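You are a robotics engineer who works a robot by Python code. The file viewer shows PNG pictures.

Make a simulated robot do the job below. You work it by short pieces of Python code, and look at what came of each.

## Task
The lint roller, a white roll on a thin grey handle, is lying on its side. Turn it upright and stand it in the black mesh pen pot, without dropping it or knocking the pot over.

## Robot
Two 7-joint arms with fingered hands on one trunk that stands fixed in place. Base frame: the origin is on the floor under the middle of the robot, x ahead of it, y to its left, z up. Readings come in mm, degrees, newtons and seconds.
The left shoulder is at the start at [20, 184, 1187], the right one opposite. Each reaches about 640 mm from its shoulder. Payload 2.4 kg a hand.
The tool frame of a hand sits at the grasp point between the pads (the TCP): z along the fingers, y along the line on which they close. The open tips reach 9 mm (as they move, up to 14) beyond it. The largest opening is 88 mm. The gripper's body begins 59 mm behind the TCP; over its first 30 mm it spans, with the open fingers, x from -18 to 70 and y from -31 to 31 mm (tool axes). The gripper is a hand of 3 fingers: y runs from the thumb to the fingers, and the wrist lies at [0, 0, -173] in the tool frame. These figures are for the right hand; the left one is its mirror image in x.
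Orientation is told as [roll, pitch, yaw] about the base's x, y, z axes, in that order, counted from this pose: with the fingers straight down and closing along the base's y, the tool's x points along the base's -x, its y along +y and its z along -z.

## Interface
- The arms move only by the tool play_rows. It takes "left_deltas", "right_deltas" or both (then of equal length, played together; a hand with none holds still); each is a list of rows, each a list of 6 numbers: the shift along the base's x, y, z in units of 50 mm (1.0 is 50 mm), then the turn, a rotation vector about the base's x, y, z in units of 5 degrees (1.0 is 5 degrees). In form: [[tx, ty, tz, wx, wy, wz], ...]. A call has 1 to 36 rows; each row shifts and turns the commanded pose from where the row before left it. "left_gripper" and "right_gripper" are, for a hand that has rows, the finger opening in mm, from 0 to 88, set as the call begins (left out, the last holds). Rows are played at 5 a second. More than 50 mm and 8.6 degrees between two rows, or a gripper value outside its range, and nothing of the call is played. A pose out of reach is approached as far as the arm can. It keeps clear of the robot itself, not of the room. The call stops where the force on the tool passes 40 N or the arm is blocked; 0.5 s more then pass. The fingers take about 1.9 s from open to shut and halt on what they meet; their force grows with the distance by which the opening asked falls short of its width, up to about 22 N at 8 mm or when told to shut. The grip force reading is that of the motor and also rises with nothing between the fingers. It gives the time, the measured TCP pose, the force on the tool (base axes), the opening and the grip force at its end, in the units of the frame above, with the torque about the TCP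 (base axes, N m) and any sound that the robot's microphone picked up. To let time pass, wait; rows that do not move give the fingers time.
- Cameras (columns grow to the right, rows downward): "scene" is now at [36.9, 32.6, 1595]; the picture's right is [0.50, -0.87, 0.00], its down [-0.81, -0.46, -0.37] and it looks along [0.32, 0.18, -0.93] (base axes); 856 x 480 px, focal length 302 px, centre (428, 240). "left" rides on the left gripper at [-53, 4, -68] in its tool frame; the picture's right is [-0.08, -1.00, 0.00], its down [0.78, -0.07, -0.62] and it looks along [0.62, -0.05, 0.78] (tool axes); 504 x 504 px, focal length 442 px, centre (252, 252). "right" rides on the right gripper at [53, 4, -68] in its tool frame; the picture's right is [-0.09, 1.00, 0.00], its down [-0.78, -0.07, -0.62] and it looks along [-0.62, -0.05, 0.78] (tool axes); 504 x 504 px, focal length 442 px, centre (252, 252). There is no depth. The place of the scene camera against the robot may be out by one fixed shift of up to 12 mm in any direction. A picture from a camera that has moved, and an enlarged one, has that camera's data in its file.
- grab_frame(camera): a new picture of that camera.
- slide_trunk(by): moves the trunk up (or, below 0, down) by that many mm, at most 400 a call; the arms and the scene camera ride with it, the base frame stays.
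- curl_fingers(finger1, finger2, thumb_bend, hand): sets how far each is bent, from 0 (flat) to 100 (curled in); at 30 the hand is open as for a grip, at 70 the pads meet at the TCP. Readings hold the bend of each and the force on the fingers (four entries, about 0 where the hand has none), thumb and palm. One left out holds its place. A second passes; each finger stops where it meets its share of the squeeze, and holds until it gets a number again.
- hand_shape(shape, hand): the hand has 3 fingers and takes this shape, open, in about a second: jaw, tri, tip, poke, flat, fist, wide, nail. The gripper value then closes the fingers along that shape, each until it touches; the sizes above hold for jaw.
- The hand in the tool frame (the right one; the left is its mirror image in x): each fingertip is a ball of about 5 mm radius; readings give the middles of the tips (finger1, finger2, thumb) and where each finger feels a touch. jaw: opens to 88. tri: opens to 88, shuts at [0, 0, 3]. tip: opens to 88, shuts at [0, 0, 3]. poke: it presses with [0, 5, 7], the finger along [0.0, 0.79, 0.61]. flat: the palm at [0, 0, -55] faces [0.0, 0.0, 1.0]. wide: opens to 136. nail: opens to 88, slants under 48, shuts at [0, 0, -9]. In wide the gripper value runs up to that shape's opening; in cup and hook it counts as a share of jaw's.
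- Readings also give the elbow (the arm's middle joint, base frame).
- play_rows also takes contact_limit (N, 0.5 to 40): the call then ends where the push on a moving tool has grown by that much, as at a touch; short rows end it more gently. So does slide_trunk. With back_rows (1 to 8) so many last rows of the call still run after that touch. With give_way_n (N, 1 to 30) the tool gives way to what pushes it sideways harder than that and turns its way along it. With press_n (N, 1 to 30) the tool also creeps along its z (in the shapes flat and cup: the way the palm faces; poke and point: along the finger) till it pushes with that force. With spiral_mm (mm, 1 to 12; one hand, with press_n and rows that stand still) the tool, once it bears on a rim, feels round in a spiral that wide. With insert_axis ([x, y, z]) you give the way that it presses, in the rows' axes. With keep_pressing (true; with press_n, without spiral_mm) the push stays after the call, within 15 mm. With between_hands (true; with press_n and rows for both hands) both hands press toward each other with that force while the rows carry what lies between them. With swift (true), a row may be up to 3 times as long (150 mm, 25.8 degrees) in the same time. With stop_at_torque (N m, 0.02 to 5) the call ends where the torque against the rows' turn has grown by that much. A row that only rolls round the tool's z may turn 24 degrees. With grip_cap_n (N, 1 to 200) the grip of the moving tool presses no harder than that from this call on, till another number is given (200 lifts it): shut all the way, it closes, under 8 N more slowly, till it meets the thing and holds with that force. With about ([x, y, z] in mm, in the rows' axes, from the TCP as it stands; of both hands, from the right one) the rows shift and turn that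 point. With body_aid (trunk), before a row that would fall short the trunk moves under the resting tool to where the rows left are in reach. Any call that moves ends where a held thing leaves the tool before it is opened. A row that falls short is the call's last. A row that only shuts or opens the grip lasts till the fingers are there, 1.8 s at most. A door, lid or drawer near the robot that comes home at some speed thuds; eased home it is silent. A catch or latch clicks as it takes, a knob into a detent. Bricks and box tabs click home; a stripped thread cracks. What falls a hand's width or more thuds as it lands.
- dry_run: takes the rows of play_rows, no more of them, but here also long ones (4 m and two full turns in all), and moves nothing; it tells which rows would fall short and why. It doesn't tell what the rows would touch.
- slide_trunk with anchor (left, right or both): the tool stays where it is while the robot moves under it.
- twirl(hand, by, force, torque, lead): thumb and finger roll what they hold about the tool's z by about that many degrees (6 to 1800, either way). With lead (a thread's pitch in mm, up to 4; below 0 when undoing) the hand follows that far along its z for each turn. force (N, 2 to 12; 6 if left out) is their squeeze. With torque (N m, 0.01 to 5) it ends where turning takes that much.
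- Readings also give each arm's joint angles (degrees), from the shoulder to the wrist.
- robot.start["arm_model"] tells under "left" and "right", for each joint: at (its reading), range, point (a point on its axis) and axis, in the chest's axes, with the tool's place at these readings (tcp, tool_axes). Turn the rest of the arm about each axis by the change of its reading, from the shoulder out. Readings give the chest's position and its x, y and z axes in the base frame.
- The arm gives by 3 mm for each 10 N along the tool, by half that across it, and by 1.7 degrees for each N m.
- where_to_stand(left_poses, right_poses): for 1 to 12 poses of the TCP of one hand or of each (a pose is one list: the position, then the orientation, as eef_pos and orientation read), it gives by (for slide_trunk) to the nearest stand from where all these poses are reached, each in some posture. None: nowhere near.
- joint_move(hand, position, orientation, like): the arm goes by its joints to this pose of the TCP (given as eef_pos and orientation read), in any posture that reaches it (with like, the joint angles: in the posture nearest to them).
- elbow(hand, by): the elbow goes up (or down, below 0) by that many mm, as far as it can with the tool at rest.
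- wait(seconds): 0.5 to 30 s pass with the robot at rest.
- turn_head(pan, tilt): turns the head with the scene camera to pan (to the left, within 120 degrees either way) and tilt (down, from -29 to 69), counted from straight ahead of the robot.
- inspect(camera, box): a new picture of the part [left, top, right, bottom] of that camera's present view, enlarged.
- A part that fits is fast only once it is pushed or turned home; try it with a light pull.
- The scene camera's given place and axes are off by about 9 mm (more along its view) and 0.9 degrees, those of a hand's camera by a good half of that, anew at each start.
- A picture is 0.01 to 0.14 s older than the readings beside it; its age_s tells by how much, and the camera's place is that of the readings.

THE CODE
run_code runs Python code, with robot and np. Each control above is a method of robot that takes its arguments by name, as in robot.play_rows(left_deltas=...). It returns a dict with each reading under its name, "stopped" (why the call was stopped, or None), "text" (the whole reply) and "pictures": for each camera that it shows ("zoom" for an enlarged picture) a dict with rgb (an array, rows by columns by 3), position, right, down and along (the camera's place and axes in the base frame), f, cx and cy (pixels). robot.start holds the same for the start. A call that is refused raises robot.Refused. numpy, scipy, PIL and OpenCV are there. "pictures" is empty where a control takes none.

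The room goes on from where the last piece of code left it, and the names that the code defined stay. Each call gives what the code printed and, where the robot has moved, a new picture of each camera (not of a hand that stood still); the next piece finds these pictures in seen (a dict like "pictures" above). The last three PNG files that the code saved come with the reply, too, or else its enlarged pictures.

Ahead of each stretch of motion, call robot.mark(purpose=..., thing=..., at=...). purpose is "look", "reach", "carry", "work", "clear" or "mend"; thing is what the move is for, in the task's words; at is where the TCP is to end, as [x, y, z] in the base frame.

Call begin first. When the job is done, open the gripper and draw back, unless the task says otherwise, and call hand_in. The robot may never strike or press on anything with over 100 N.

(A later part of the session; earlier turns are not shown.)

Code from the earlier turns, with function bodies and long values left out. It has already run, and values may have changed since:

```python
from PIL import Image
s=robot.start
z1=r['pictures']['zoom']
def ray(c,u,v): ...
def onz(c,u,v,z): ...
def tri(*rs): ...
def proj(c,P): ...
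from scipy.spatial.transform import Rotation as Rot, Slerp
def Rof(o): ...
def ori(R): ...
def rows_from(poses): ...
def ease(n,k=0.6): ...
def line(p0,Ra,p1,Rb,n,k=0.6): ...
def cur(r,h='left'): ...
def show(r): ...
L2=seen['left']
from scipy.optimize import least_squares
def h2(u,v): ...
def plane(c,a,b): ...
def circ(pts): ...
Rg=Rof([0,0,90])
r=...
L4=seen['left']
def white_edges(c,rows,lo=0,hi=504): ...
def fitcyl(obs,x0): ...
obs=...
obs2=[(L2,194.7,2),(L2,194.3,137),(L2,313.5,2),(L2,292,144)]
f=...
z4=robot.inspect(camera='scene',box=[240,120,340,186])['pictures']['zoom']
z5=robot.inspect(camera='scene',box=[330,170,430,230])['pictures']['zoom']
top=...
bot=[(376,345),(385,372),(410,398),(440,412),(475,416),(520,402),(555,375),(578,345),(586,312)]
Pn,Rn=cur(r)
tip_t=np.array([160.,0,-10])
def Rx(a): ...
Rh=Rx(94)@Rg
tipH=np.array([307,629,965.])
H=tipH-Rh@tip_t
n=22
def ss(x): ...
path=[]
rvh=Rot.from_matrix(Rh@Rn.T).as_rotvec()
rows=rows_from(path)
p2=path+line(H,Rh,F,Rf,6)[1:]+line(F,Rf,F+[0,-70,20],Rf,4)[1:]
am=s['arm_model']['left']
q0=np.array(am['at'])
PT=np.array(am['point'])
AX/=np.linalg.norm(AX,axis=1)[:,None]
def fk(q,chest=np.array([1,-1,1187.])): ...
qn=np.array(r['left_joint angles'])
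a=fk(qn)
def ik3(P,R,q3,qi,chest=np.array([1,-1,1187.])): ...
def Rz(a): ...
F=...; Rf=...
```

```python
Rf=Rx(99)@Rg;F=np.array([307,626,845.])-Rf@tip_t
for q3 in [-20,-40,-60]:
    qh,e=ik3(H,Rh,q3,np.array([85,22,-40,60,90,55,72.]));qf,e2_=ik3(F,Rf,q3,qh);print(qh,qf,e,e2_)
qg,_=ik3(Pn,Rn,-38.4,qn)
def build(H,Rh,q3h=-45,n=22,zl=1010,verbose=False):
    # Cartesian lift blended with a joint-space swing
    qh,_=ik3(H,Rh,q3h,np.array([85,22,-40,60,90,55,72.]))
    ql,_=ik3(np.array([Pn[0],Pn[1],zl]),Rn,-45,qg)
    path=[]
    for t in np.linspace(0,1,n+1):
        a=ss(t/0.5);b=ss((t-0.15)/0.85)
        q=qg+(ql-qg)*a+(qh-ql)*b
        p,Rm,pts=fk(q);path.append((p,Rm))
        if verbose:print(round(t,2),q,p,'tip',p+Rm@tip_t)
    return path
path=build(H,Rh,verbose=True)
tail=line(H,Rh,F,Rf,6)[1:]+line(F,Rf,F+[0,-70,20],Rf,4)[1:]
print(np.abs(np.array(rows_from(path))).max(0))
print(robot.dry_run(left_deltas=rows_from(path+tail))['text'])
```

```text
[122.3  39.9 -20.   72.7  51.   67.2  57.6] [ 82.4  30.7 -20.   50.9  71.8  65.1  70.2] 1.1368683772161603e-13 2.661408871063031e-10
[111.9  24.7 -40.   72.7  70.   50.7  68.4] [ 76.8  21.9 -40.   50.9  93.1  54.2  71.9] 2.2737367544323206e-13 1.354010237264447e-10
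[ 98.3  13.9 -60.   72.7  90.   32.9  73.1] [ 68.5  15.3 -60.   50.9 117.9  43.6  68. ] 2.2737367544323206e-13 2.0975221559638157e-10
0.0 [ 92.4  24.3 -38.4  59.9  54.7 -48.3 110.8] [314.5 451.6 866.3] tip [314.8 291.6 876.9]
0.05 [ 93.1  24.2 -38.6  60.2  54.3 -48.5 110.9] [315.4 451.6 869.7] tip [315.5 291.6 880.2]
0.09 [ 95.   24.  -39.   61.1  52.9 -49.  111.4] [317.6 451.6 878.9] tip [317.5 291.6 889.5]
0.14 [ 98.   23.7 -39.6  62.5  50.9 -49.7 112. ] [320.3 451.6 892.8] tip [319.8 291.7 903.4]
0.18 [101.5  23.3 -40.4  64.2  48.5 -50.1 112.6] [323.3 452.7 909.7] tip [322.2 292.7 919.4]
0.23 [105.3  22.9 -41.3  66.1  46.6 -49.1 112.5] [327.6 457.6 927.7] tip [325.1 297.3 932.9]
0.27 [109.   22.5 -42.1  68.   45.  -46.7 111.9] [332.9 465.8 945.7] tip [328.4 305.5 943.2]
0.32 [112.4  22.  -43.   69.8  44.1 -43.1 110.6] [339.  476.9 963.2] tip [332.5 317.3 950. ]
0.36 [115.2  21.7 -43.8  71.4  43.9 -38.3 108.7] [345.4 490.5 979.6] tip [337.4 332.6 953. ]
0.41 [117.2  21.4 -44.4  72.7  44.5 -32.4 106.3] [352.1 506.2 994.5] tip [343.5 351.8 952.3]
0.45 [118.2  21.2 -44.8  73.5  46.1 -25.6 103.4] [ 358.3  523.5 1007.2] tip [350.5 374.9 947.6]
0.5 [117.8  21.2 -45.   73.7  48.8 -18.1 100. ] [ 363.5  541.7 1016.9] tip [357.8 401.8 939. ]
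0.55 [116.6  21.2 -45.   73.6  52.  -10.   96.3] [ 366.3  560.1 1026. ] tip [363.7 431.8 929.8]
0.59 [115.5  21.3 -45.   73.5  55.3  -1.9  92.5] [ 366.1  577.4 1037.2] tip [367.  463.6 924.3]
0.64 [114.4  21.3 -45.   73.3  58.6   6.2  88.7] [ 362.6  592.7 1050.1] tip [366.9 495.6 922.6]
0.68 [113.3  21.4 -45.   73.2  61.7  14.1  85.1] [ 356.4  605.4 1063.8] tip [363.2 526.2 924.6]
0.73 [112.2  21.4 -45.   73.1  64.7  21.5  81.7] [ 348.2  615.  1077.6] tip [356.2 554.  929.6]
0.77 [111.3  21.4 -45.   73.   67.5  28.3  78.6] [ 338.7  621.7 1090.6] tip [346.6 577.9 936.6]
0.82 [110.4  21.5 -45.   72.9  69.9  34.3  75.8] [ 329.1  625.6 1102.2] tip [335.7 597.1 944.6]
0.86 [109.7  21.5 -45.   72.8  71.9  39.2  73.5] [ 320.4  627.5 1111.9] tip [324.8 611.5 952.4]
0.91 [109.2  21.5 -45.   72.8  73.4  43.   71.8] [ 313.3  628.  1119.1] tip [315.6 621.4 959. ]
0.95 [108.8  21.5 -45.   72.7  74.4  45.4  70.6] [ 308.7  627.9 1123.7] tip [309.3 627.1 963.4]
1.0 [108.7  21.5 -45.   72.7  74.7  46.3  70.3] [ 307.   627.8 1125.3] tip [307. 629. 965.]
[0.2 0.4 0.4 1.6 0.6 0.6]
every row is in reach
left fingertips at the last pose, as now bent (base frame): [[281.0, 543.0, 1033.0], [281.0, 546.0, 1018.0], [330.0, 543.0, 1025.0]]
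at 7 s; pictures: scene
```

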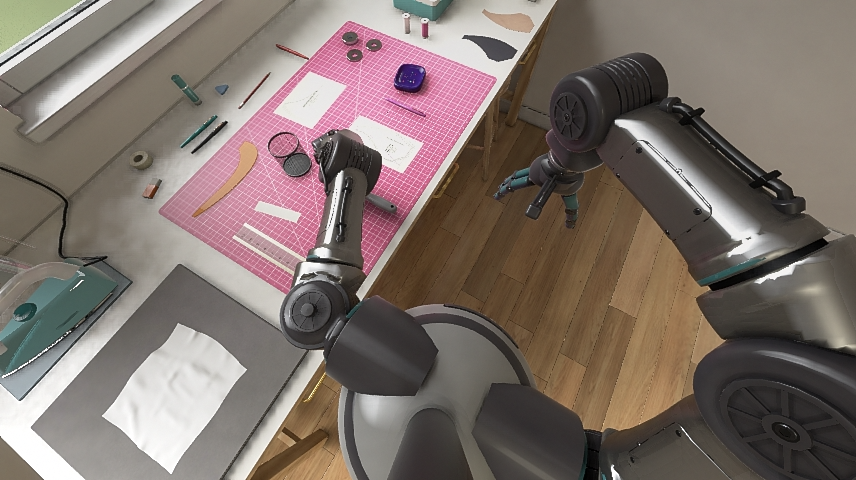

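```python
tipH=np.array([307,629,968.]);H=tipH-Rh@tip_t
def build(H,Rh,q3h=-45,n=24,zl=1010,verbose=False):
    qh,_=ik3(H,Rh,q3h,np.array([85,22,-40,60,90,55,72.]))
    ql,_=ik3(np.array([Pn[0],Pn[1],zl]),Rn,-45,qg)
    path=[]
    for t in np.linspace(0,1,n+1):
        a=ss(t/0.5);b=ss((t-0.15)/0.85)
        q=qg+(ql-qg)*a+(qh-ql)*b
        bump=ss((t-0.25)/0.42)*(1-ss((t-0.67)/0.33))
        q[0]+=6.5*bump;q[3]+=3*bump
        p,Rm,pts=fk(q);path.append((p,Rm))
        if verbose:
            tp=p+Rm@tip_t;print(round(t,2),p,'tip',tp,round(np.hypot(tp[0]-308,tp[1]-636)))
    return path
path=build(H,Rh,verbose=True)
tail=line(H,Rh,F,Rf,6)[1:]+line(F,Rf,F+[0,-70,20],Rf,4)[1:]
rows=np.array(rows_from(path));print(np.linalg.norm(rows[:,3:],axis=1).max()*5)
print(robot.dry_run(left_deltas=rows_from(path+tail))['text'])
```

```text
0.0 [314.5 451.6 866.3] tip [314.8 291.6 876.9] 344
0.04 [315.3 451.6 869.1] tip [315.4 291.6 879.7] 344
0.08 [317.2 451.6 877. ] tip [317.1 291.6 887.6] 344
0.12 [319.7 451.6 888.9] tip [319.2 291.7 899.6] 345
0.17 [322.2 452.  903.9] tip [321.4 292.  914.2] 344
0.21 [325.7 455.1 920.2] tip [323.8 295.  927.7] 341
0.25 [330.2 461.3 936.8] tip [326.7 301.  938.6] 336
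0.29 [335.7 470.  954.1] tip [330.4 309.9 947.6] 327
0.33 [342.1 480.7 972. ] tip [335.5 321.4 955. ] 316
0.38 [348.8 493.3 989.8] tip [341.8 335.9 960.3] 302
0.42 [ 355.3  507.4 1006.8] tip [349.2 353.3 963.1] 286
0.46 [ 361.1  522.8 1022.2] tip [357.5 373.9 963. ] 267
0.5 [ 365.6  539.2 1035. ] tip [365.9 397.8 959.5] 245
0.54 [ 367.8  555.9 1046.8] tip [373.  424.5 955.2] 221
0.58 [ 367.   572.  1059.7] tip [377.5 452.9 952.9] 196
0.62 [ 363.1  586.7 1073. ] tip [378.5 482.1 952.5] 169
0.67 [ 356.7  599.4 1085.8] tip [375.6 510.8 953.6] 142
0.71 [ 348.6  609.7 1097.1] tip [368.9 537.8 955.3] 116
0.75 [ 339.7  617.6 1106.5] tip [359.2 562.2 957.3] 90
0.79 [ 330.9  622.9 1114. ] tip [347.6 583.1 959.5] 66
0.83 [ 322.9  626.  1119.7] tip [335.5 600.  962. ] 45
0.88 [ 316.2  627.5 1123.8] tip [324.3 612.9 964.4] 28
0.92 [ 311.2  627.9 1126.5] tip [315.2 621.9 966.3] 16
0.96 [ 308.1  627.9 1127.9] tip [309.2 627.2 967.6] 9
1.0 [ 307.   627.8 1128.3] tip [307. 629. 968.] 7
7.332964610252297
every row is in reach
left fingertips at the last pose, as now bent (base frame): [[281.0, 543.0, 1034.0], [281.0, 546.0, 1018.0], [330.0, 543.0, 1025.0]]
at 7 s; pictures: scene
```

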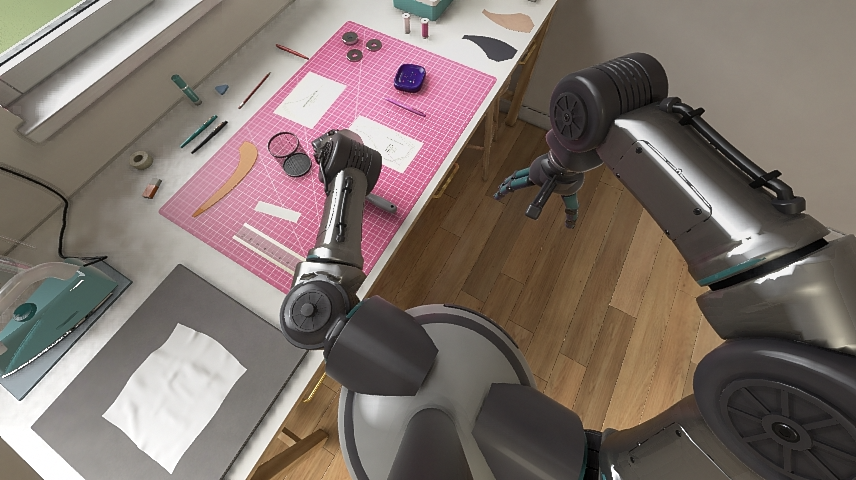

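```python
robot.mark(purpose='carry',thing='lint roller',at=H.round(1).tolist())
r=robot.play_rows(left_deltas=rows_from(path),left_gripper=32,grip_cap_n=15); show(r)
z6=robot.inspect(camera='scene',box=[210,70,390,190])['pictures']['zoom'];Image.fromarray(z6['rgb']).save('b.png')
print({a:(np.round(b,4).tolist() if a!='rgb' else b.shape) for a,b in z6.items()})
```

```text
stopped None
t 12.6
left_eef_pos [307.3, 627.2, 1128.7]
left_orientation [174.3, -85.8, -84.1]
left_contact_force [0.2, 0.3, -1.3]
left_wrist_torque [0.01, 0.02, 0.03]
left_gripper_width 35.6
left_gripper_force 10.2
left_bend [54.0, 54.0, 53.0]
left_finger forces [5.7, 6.2, 0.1, 0.0, 11.5, 0.1]
left_fingertips [[-8.1, 23.8, 2.4], [8.2, 22.7, 4.6], [0.3, -23.4, 2.2]]
left_joint angles [105.2, 17.8, -51.2, 73.0, 80.7, 41.0, 71.2]
left_elbow [238.9, 276.8, 1229.0]
chest position [0.9, -1.1, 1186.9]
left joints allow a turn about the tool's z of [240.0, -140.0]
{'position': [37.1, 32.7, 1595.3], 'right': [0.4978, -0.8673, 0.0], 'down': [-0.8073, -0.4634, -0.3653], 'along': [0.3168, 0.1818, -0.9309], 'f': 1207.4, 'cx': 940.0, 'cy': 680.0, 'age_s': 0.029, 'rgb': (480, 856, 3)}
at 13 s; pictures: scene, left, b.png
```

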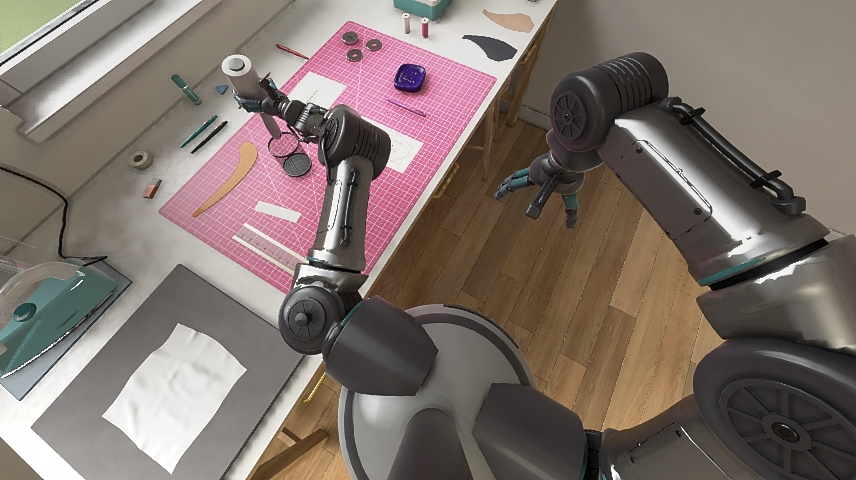

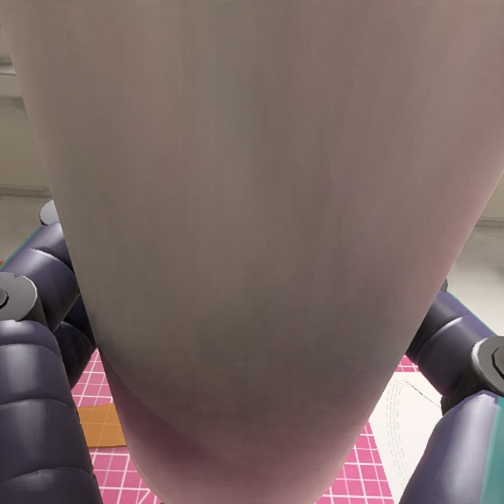

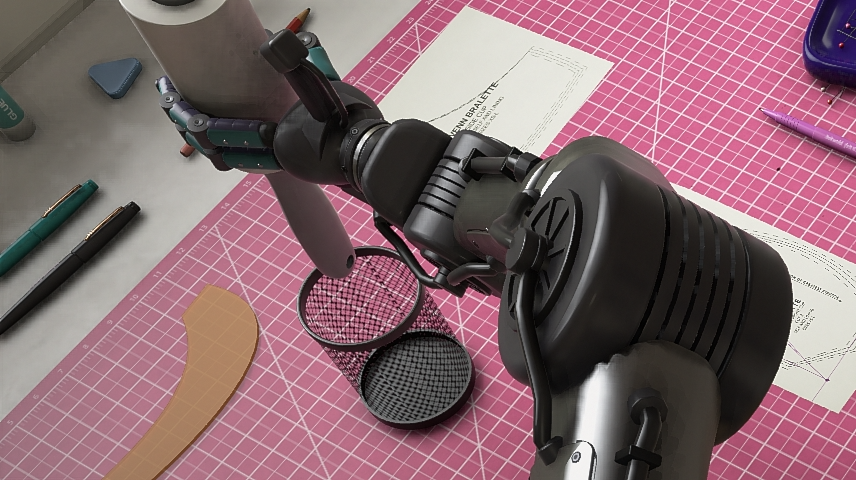

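```python
L5=seen['left']
z7=robot.inspect(camera='scene',box=[240,100,340,180])['pictures']['zoom'];Image.fromarray(z7['rgb']).save('a.png')
z8=robot.inspect(camera='scene',box=[200,45,310,125])['pictures']['zoom'];Image.fromarray(z8['rgb']).save('b.png')
for z in (z7,z8):print({a:(np.round(b,4).tolist() if a!='rgb' else b.shape) for a,b in z.items() if a in('f','cx','cy')})
Image.fromarray(L5['rgb']).resize((1008,1008),Image.LANCZOS).save('c.png')
Pn,Rn=cur(r)
for q in [tip_t,[147,0,-10],[-62,0,-12],[0,0,-12]]:
    w=Pn+Rn@np.array(q);print(q,w,proj(z7,w),proj(z8,w))
```

```text
{'f': 1811.1, 'cx': 1256.0, 'cy': 840.0}
{'f': 1811.1, 'cx': 1466.0, 'cy': 1170.0}
[160.   0. -10.] [306.1 628.9 968.4] [363.1 223.7] [573.1 553.7]
[147, 0, -10] [306.2 627.9 981.4] [351.  203.6] [561.  533.6]
[-62, 0, -12] [ 307.8  610.7 1189.7] [  88.2 -237.5] [298.2  92.5]
[0, 0, -12] [ 307.3  615.2 1127.8] [184.7 -77.1] [394.7 252.9]
at 13 s; pictures: a.png, b.png, c.png
```

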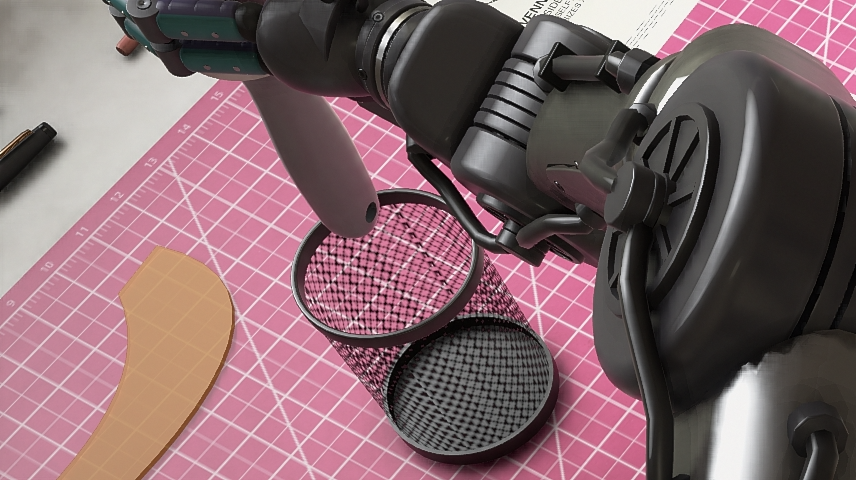

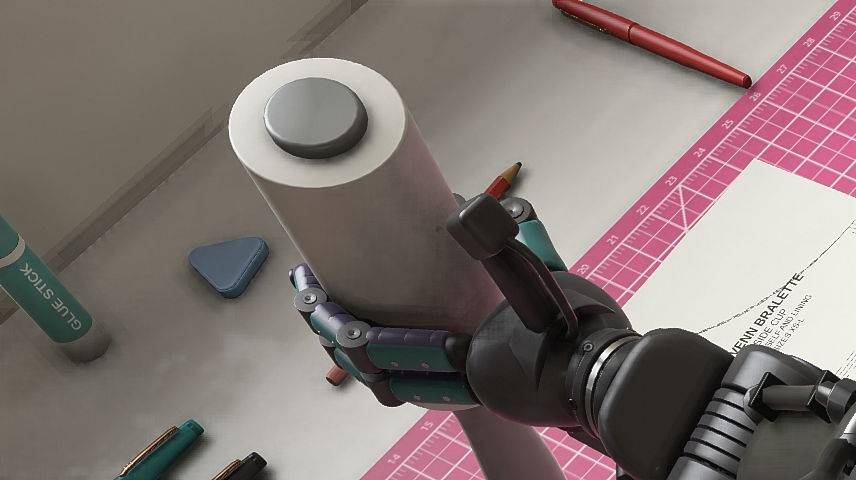

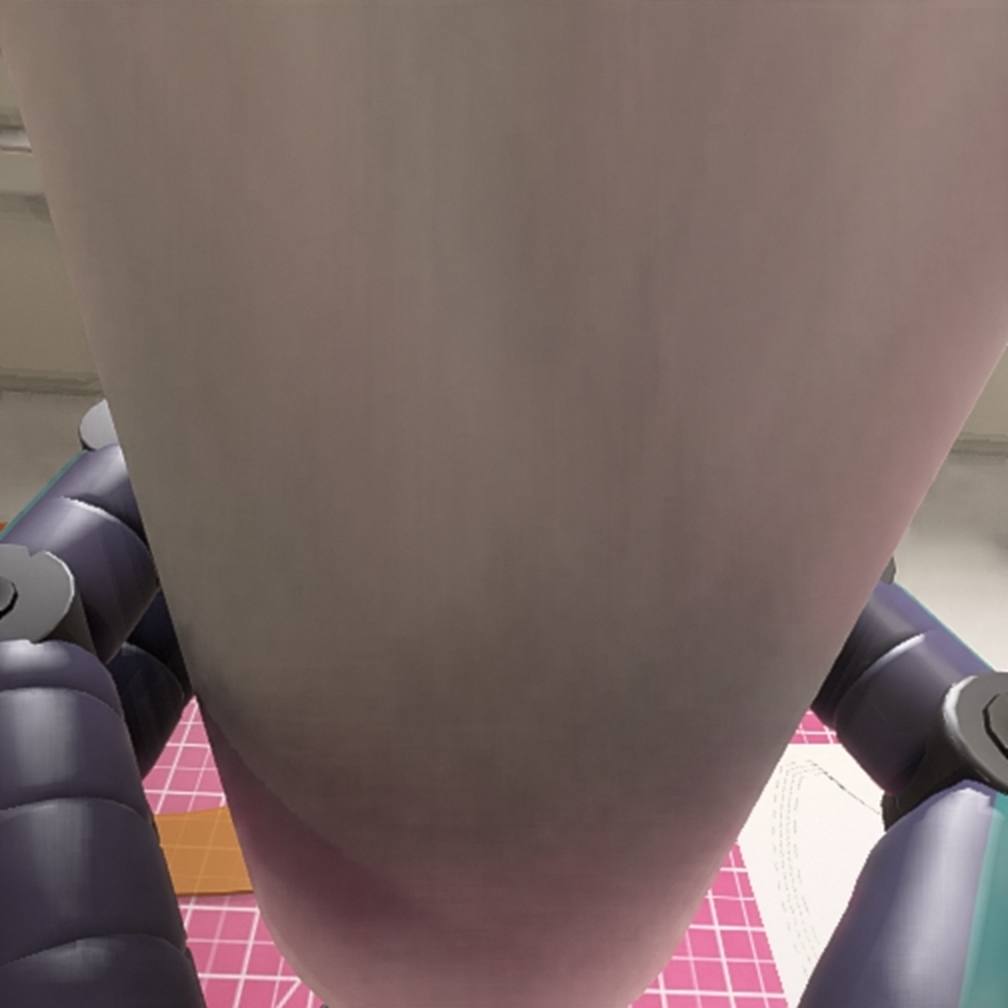

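```python
print('tip ball',onz(z7,350,209,981.4))
tipc=Pn+Rn@tip_t
Rf=Rx(100)@Rg
tipA=np.array([309,627.5,858.])
robot.mark(purpose='carry',thing='lint roller',at=(tipA-[0,0,13]-Rf@tip_t).round(1).tolist())
path=[(p-Rm@tip_t,Rm) for p,Rm in line(tipc,Rn,tipA,Rf,9,k=0.8)]
r=robot.play_rows(left_deltas=rows_from(path)); show(r)
if r['stopped'] is None:
    r=robot.play_rows(left_deltas=[[0,0,-0.03,0,0,0]]*16,contact_limit=2.0); show(r)
Pn,Rn=cur(r);print('tip',Pn+Rn@tip_t)
z9=robot.inspect(camera='scene',box=[240,105,340,185])['pictures']['zoom'];Image.fromarray(z9['rgb']).save('a.png')
print({a:(np.round(b,4).tolist() if a!='rgb' else b.shape) for a,b in z9.items() if a in('f','cx','cy')})
```

```text
tip ball [303.7 626.3 981.4]
stopped None
t 14.7
left_eef_pos [307.7, 610.9, 1016.1]
left_orientation [179.9, -79.8, -89.9]
left_contact_force [-0.4, -0.8, -0.6]
left_wrist_torque [0.07, 0.0, 0.0]
left_gripper_width 35.6
left_gripper_force 10.5
left_bend [54.0, 54.0, 53.0]
left_finger forces [5.6, 6.0, 0.0, 0.0, 11.4, 0.0]
left_fingertips [[-8.1, 23.8, 2.4], [8.2, 22.7, 4.6], [0.3, -23.4, 2.2]]
left_joint angles [80.2, 22.2, -38.3, 54.0, 88.3, 56.4, 73.2]
left_elbow [227.8, 287.6, 1129.9]
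chest position [1.0, -1.0, 1186.9]
left joints allow a turn about the tool's z of [240.0, -100.0]
stopped stopped in row 8 (left hand): the force on the tool changed by as much as was asked; the commanded pose now lies on the row's line, as far along as the tool got
t 16.9
left_eef_pos [309.8, 611.0, 1008.4]
left_orientation [-180.0, -79.8, -90.1]
left_contact_force [0.1, 0.3, 1.4]
left_wrist_torque [0.01, 0.01, 0.01]
left_gripper_width 35.6
left_gripper_force 10.0
left_bend [54.0, 54.0, 53.0]
left_finger forces [5.7, 6.2, 0.1, 0.0, 11.5, 0.0]
left_fingertips [[-8.1, 23.8, 2.4], [8.2, 22.7, 4.6], [0.3, -23.4, 2.2]]
left_joint angles [77.8, 23.2, -36.7, 50.2, 89.3, 57.2, 71.5]
left_elbow [224.8, 296.7, 1123.1]
chest position [0.7, -1.4, 1186.9]
left joints allow a turn about the tool's z of [240.0, -100.0]
stopped in row 8 (left hand) the force on the tool changed by as much as was asked; the commanded pose now lies on the row's line, as far along as the tool got
tip [309.8 629.5 849.2]
{'f': 1811.1, 'cx': 1256.0, 'cy': 810.0}
at 17 s; pictures: scene, left, a.png
```

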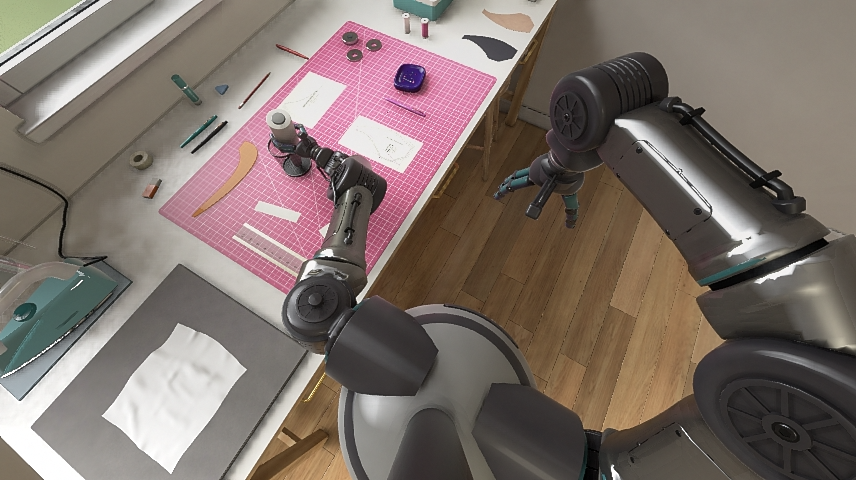

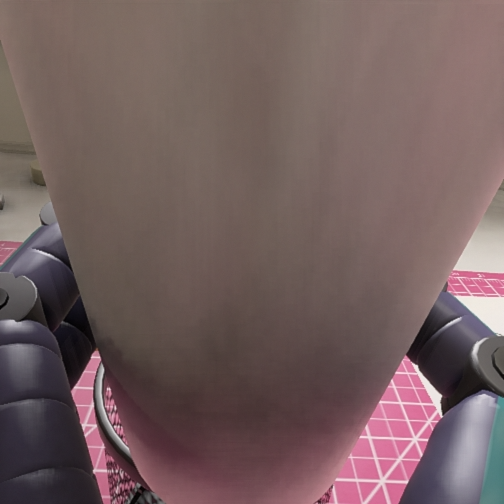

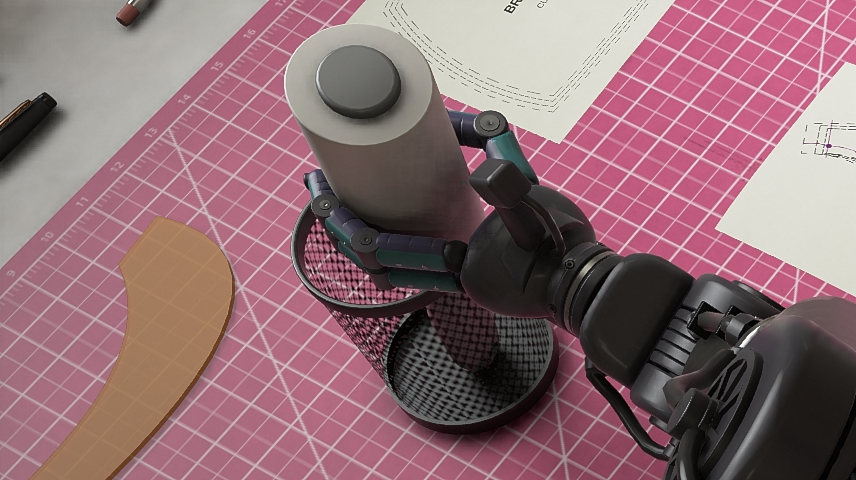

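```python
L6=seen['left']
for z in (857,860,863):print('ball',onz(z9,468,346,z),' model',Pn+Rn@[146.5,0,-10],proj(z9,Pn+Rn@[146.5,0,-10]))
for z in (1050,1056,1062):print('top',onz(z9,360,84,z))
print('model top',Pn+Rn@[-50,0,-12])
za=robot.inspect(camera='left',box=[60,320,244,504])['pictures']['zoom'];Image.fromarray(za['rgb']).save('a.png')
zb=robot.inspect(camera='scene',box=[265,135,325,180])['pictures']['zoom'];Image.fromarray(np.clip(255*(zb['rgb']/255.)**0.6,0,255).astype('uint8')).save('b.png')
for z in (za,zb):print({a:(np.round(b,4).tolist() if a!='rgb' else b.shape) for a,b in z.items() if a in('f','cx','cy')})
for q in [(101,368),(93,398),(100,430),(120,460)]:
    w=onz(L6,*q,938);print(w,np.hypot(w[0]-308.2,w[1]-636.3))
```

```text
ball [307.8 630.5 857. ]  model [309.8 627.1 862.4] [471.7 339. ]
ball [306.7 628.  860. ]  model [309.8 627.1 862.4] [471.7 339. ]
ball [305.6 625.6 863. ]  model [309.8 627.1 862.4] [471.7 339. ]
top [ 311.   586.5 1050. ]
top [ 308.   580.4 1056. ]
top [ 305.   574.3 1062. ]
model top [ 309.8  590.3 1055.5]
{'f': 1211.3, 'cx': 525.9, 'cy': -186.3}
{'f': 3219.6, 'cx': 1846.7, 'cy': 1120.0}
[264.5 649.6 938. ] 45.68894711641908
[265.8 636.2 938. ] 42.44506945730288
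[271.3 624.3 938. ] 38.77968181258563
[279.4 614.8 938. ] 35.89824614447748
at 17 s; pictures: a.png, b.png
```

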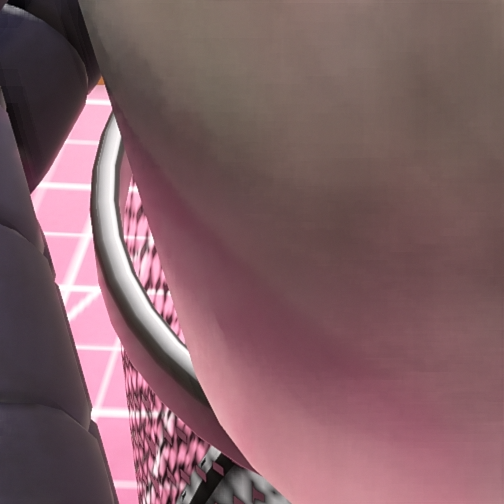

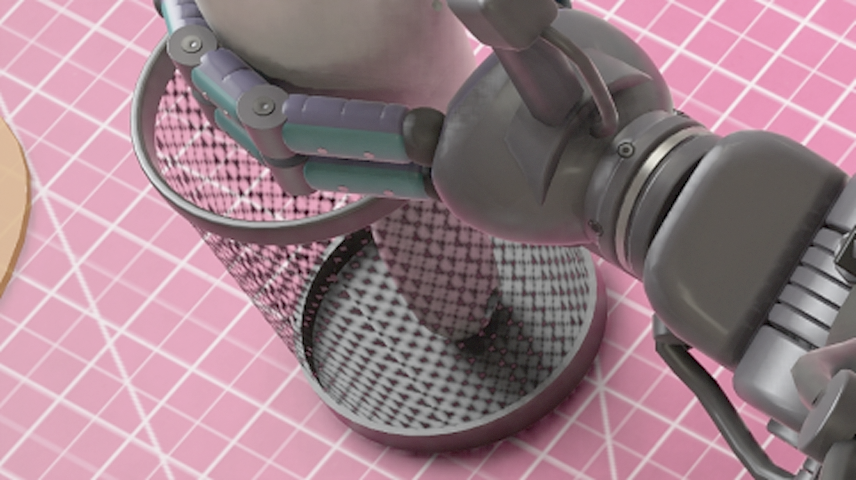

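```python
robot.mark(purpose='clear',thing='lint roller',at=[310,505,1035])
r=robot.play_rows(left_deltas=[[0]*6]*6,left_gripper=68); show(r)
z10=robot.inspect(camera='scene',box=[240,105,340,185])['pictures']['zoom'];Image.fromarray(z10['rgb']).save('a.png')
```

```text
stopped None
t 19.6
left_eef_pos [309.9, 611.3, 1008.2]
left_orientation [180.0, -79.7, -90.2]
left_contact_force [0.4, -0.6, 1.1]
left_wrist_torque [-0.04, 0.0, 0.02]
left_gripper_width 67.7
left_gripper_force 0.0
left_bend [39.0, 39.0, 40.0]
left_finger forces [0.0, 0.1, 0.0, 0.0, 0.0, 0.1]
left_fingertips [[-7.4, 38.4, 4.4], [8.5, 38.9, 4.7], [-0.1, -40.2, 2.8]]
left_joint angles [77.8, 23.2, -36.7, 50.2, 89.3, 57.2, 71.5]
left_elbow [224.8, 296.7, 1123.1]
chest position [0.9, -1.1, 1186.9]
left joints allow a turn about the tool's z of [240.0, -100.0]
at 20 s; pictures: scene, left, a.png
```

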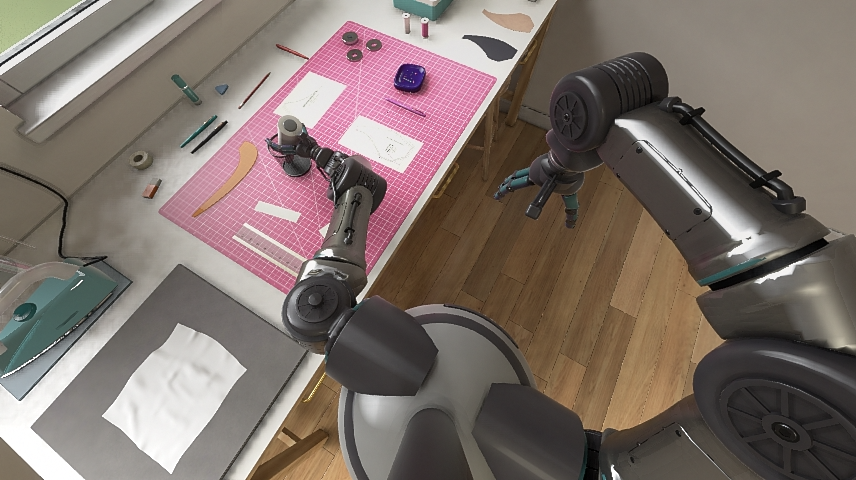

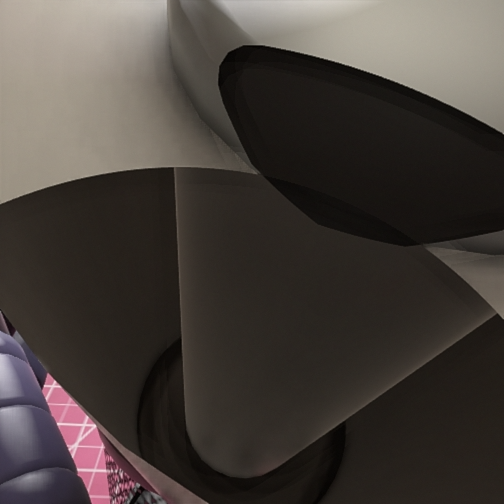

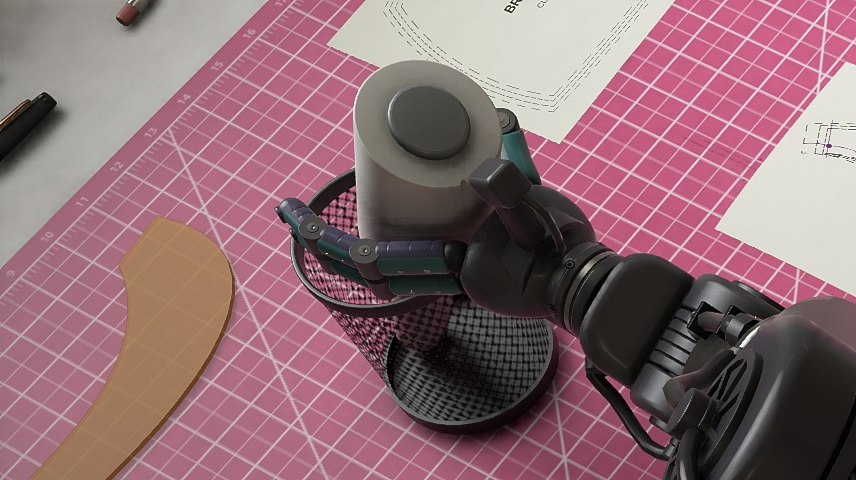

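```python
zb2=robot.inspect(camera='scene',box=[265,135,325,180])['pictures']['zoom'];Image.fromarray(np.clip(255*(zb2['rgb']/255.)**0.6,0,255).astype('uint8')).save('b.png')
zc=robot.inspect(camera='scene',box=[265,108,325,153])['pictures']['zoom'];Image.fromarray(np.clip(255*(zc['rgb']/255.)**0.7,0,255).astype('uint8')).save('c.png')
print({a:zc[a] for a in('f','cx','cy')})
b0=onz(z9,468,346,860);t0=onz(z9,360,84,1054);Lr=np.linalg.norm(t0-b0);print(b0,t0,Lr)
b1=onz(z10,420,325,860)
for z in range(1020,1056,5):
    t1=onz(z10,428,124,z);d=t1-b1;print(b1,t1,round(np.linalg.norm(d),1),round(np.degrees(np.arccos(d[2]/np.linalg.norm(d))),1))
print(seen['left']['position'])
```

```text
{'f': 3219.6, 'cx': 1846.7, 'cy': 1408.0}
[306.7 628.  860. ] [ 309.   582.4 1054. ] 199.3052769319875
[304.6 656.  860. ] [ 323.7  579.9 1020. ] 178.2 26.1
[304.6 656.  860. ] [ 321.2  575.1 1025. ] 184.5 26.6
[304.6 656.  860. ] [ 318.7  570.4 1030. ] 190.9 27.1
[304.6 656.  860. ] [ 316.3  565.6 1035. ] 197.3 27.5
[304.6 656.  860. ] [ 313.8  560.9 1040. ] 203.8 28.0
[304.6 656.  860. ] [ 311.3  556.1 1045. ] 210.4 28.4
[304.6 656.  860. ] [ 308.8  551.3 1050. ] 217.0 28.9
[304.6 656.  860. ] [ 306.3  546.6 1055. ] 223.6 29.3
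[ 305.5  534.6 1048.2]
at 20 s; pictures: b.png, c.png
```

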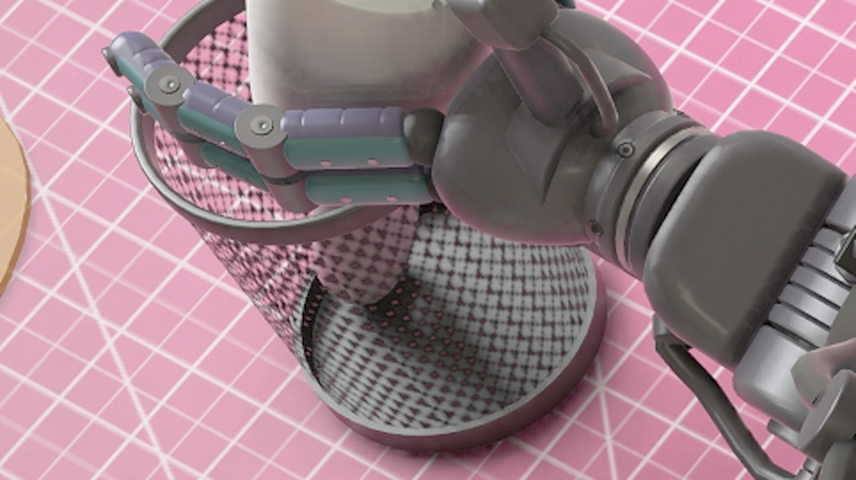

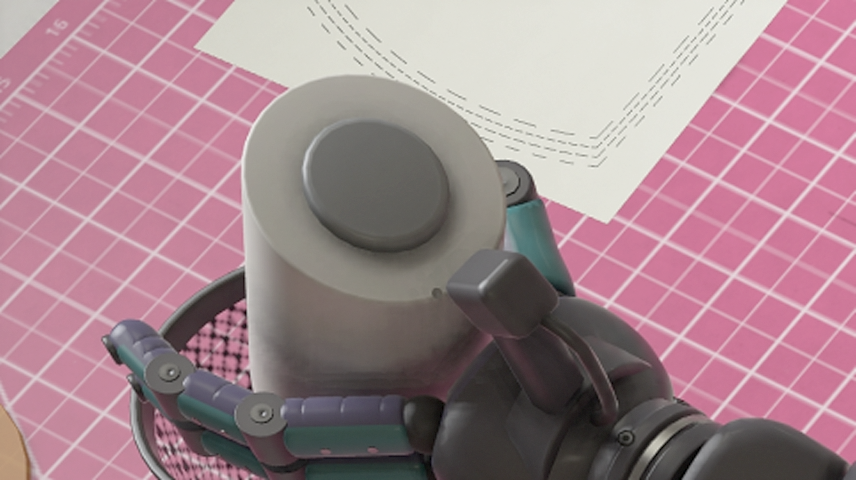

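```python
Pn,Rn=cur(r)
steps=[1,1.5,2,2,2.5,3,4,6,10,16,22,26,24,18,10,4]
cum=np.r_[0,np.cumsum(steps)]
path=[(Pn+np.array([0,-c,55*ss((c-15)/(cum[-1]-15))]),Rn) for c in cum]
d=robot.dry_run(left_deltas=rows_from(path));print(d['text'])
if 'every row is in reach' in d['text']:
    robot.mark(purpose='clear',thing='lint roller',at=path[-1][0].round(1).tolist())
    r=robot.play_rows(left_deltas=rows_from(path),left_gripper=88); show(r)
    print(r['text'][-300:])
    z11=robot.inspect(camera='scene',box=[240,105,340,185])['pictures']['zoom'];Image.fromarray(z11['rgb']).save('a.png')
```

```text
every row is in reach
left fingertips at the last pose, as now bent (base frame): [[269.0, 461.0, 1072.0], [269.0, 464.0, 1056.0], [348.0, 461.0, 1064.0]]
stopped None
t 23.2
left_eef_pos [308.7, 459.5, 1062.1]
left_orientation [-179.9, -79.9, -90.1]
left_contact_force [0.2, 0.4, 0.9]
left_wrist_torque [0.0, 0.01, 0.01]
left_gripper_width 88.0
left_gripper_force 0.2
left_bend [29.0, 30.0, 30.0]
left_finger forces [0.0, 0.0, 0.0, 0.0, 0.0, 0.0]
left_fingertips [[-8.1, 49.9, 4.6], [7.7, 49.1, 4.4], [0.2, -50.5, 2.7]]
left_joint angles [100.7, -7.4, -33.1, 97.1, 92.7, 66.5, 83.6]
left_elbow [256.2, 166.1, 1215.8]
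chest position [0.3, 0.5, 1190.0]
left joints allow a turn about the tool's z of [250.0, -90.0]
84.8, -37.5]
right_elbow: [131.7, -162.4, 1401.7]
left joints allow a turn about the tool's z of: [250.0, -90.0]
trunk travel left (down, up): [-400.0, 430.0]
chest position: [0.3, 0.5, 1190.0]
chest axes: [[1.0, 0.0, -0.0003], [0.0, 1.0, -0.0001], [0.0003, 0.0001, 1.0]]
head pan, tilt: [29.9, 68.6]
at 23 s; pictures: scene, left, a.png
```

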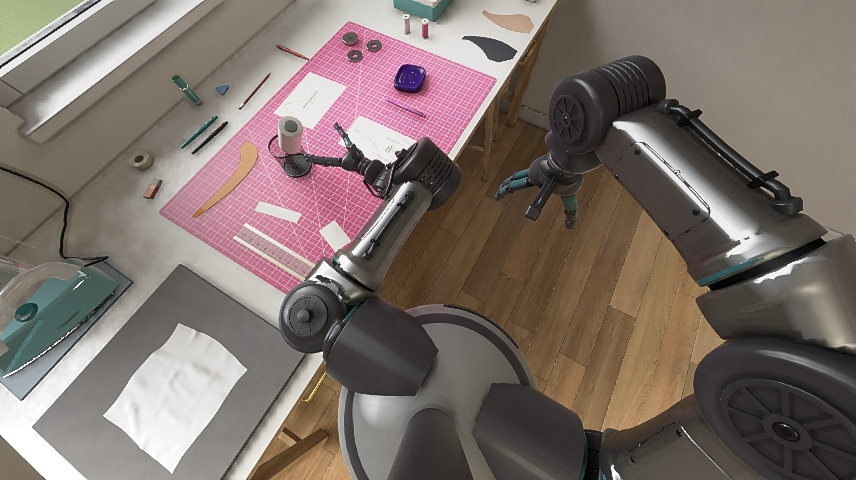

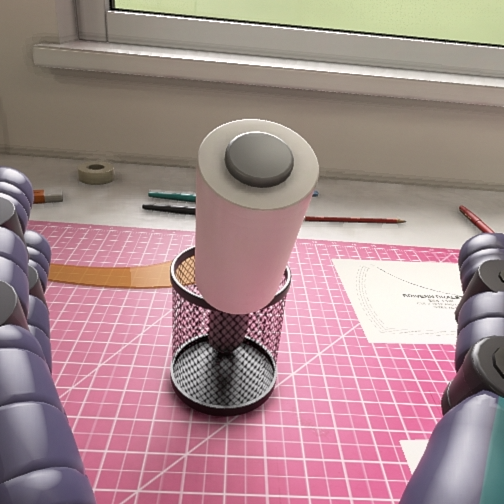

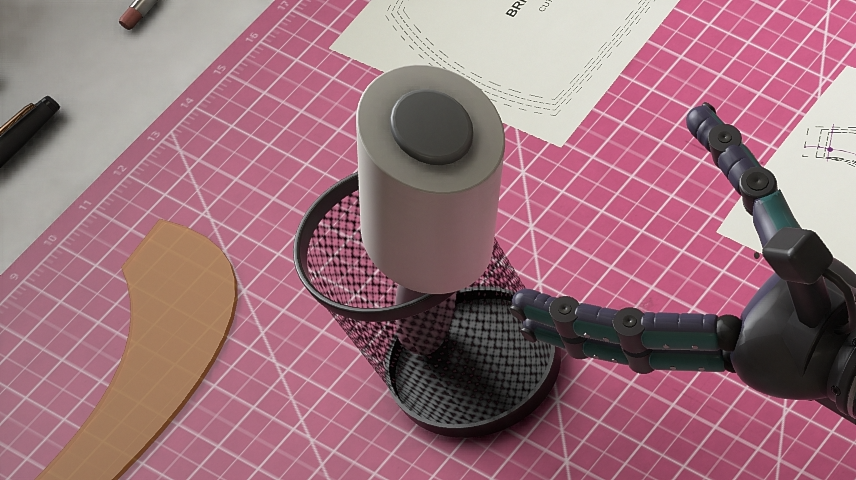

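```python
L7=seen['left']
t,e=tri(ray(L7,259,164),ray(z11,431,128));b,e2_=tri(ray(L7,226,336),ray(z11,423,329));d=t-b
print(t,e,b,e2_,np.linalg.norm(d),np.degrees(np.arccos(d[2]/np.linalg.norm(d))))
print('pot base',onz(z11,475,436,842),'before',onz(z9,472,434,842))
import time;time.sleep(2)
a=robot.inspect(camera='left',box=[110,100,370,430])['pictures']['zoom'];Image.fromarray(a['rgb']).save('a.png')
g=robot.grab_frame(camera='left')['pictures']['left']
print(np.abs(g['rgb'][110:420,160:330].astype(float)-L7['rgb'][110:420,160:330]).mean())
```

```text
[ 311.9  552.8 1050.4] [2.6351767204526912, 2.635176720452728] [302.6 644.8 882.2] [7.653727883386741, 7.653727883386729] 191.9780098343477 28.806599367559635
pot base [274.7 608.4 842. ] before [274.  608.4 842. ]
5.353896268184693
at 23 s; pictures: a.png
```

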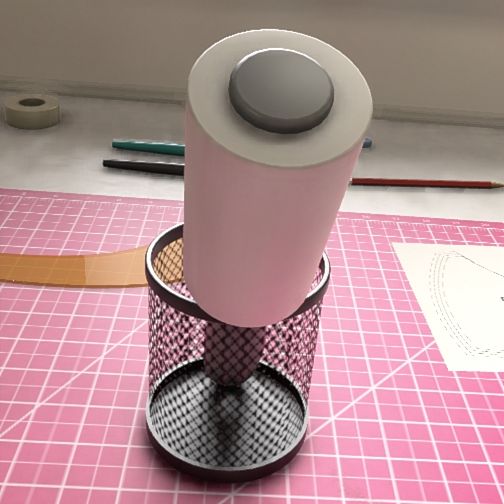

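Request:
hand_in()

```text
Handed in.
```

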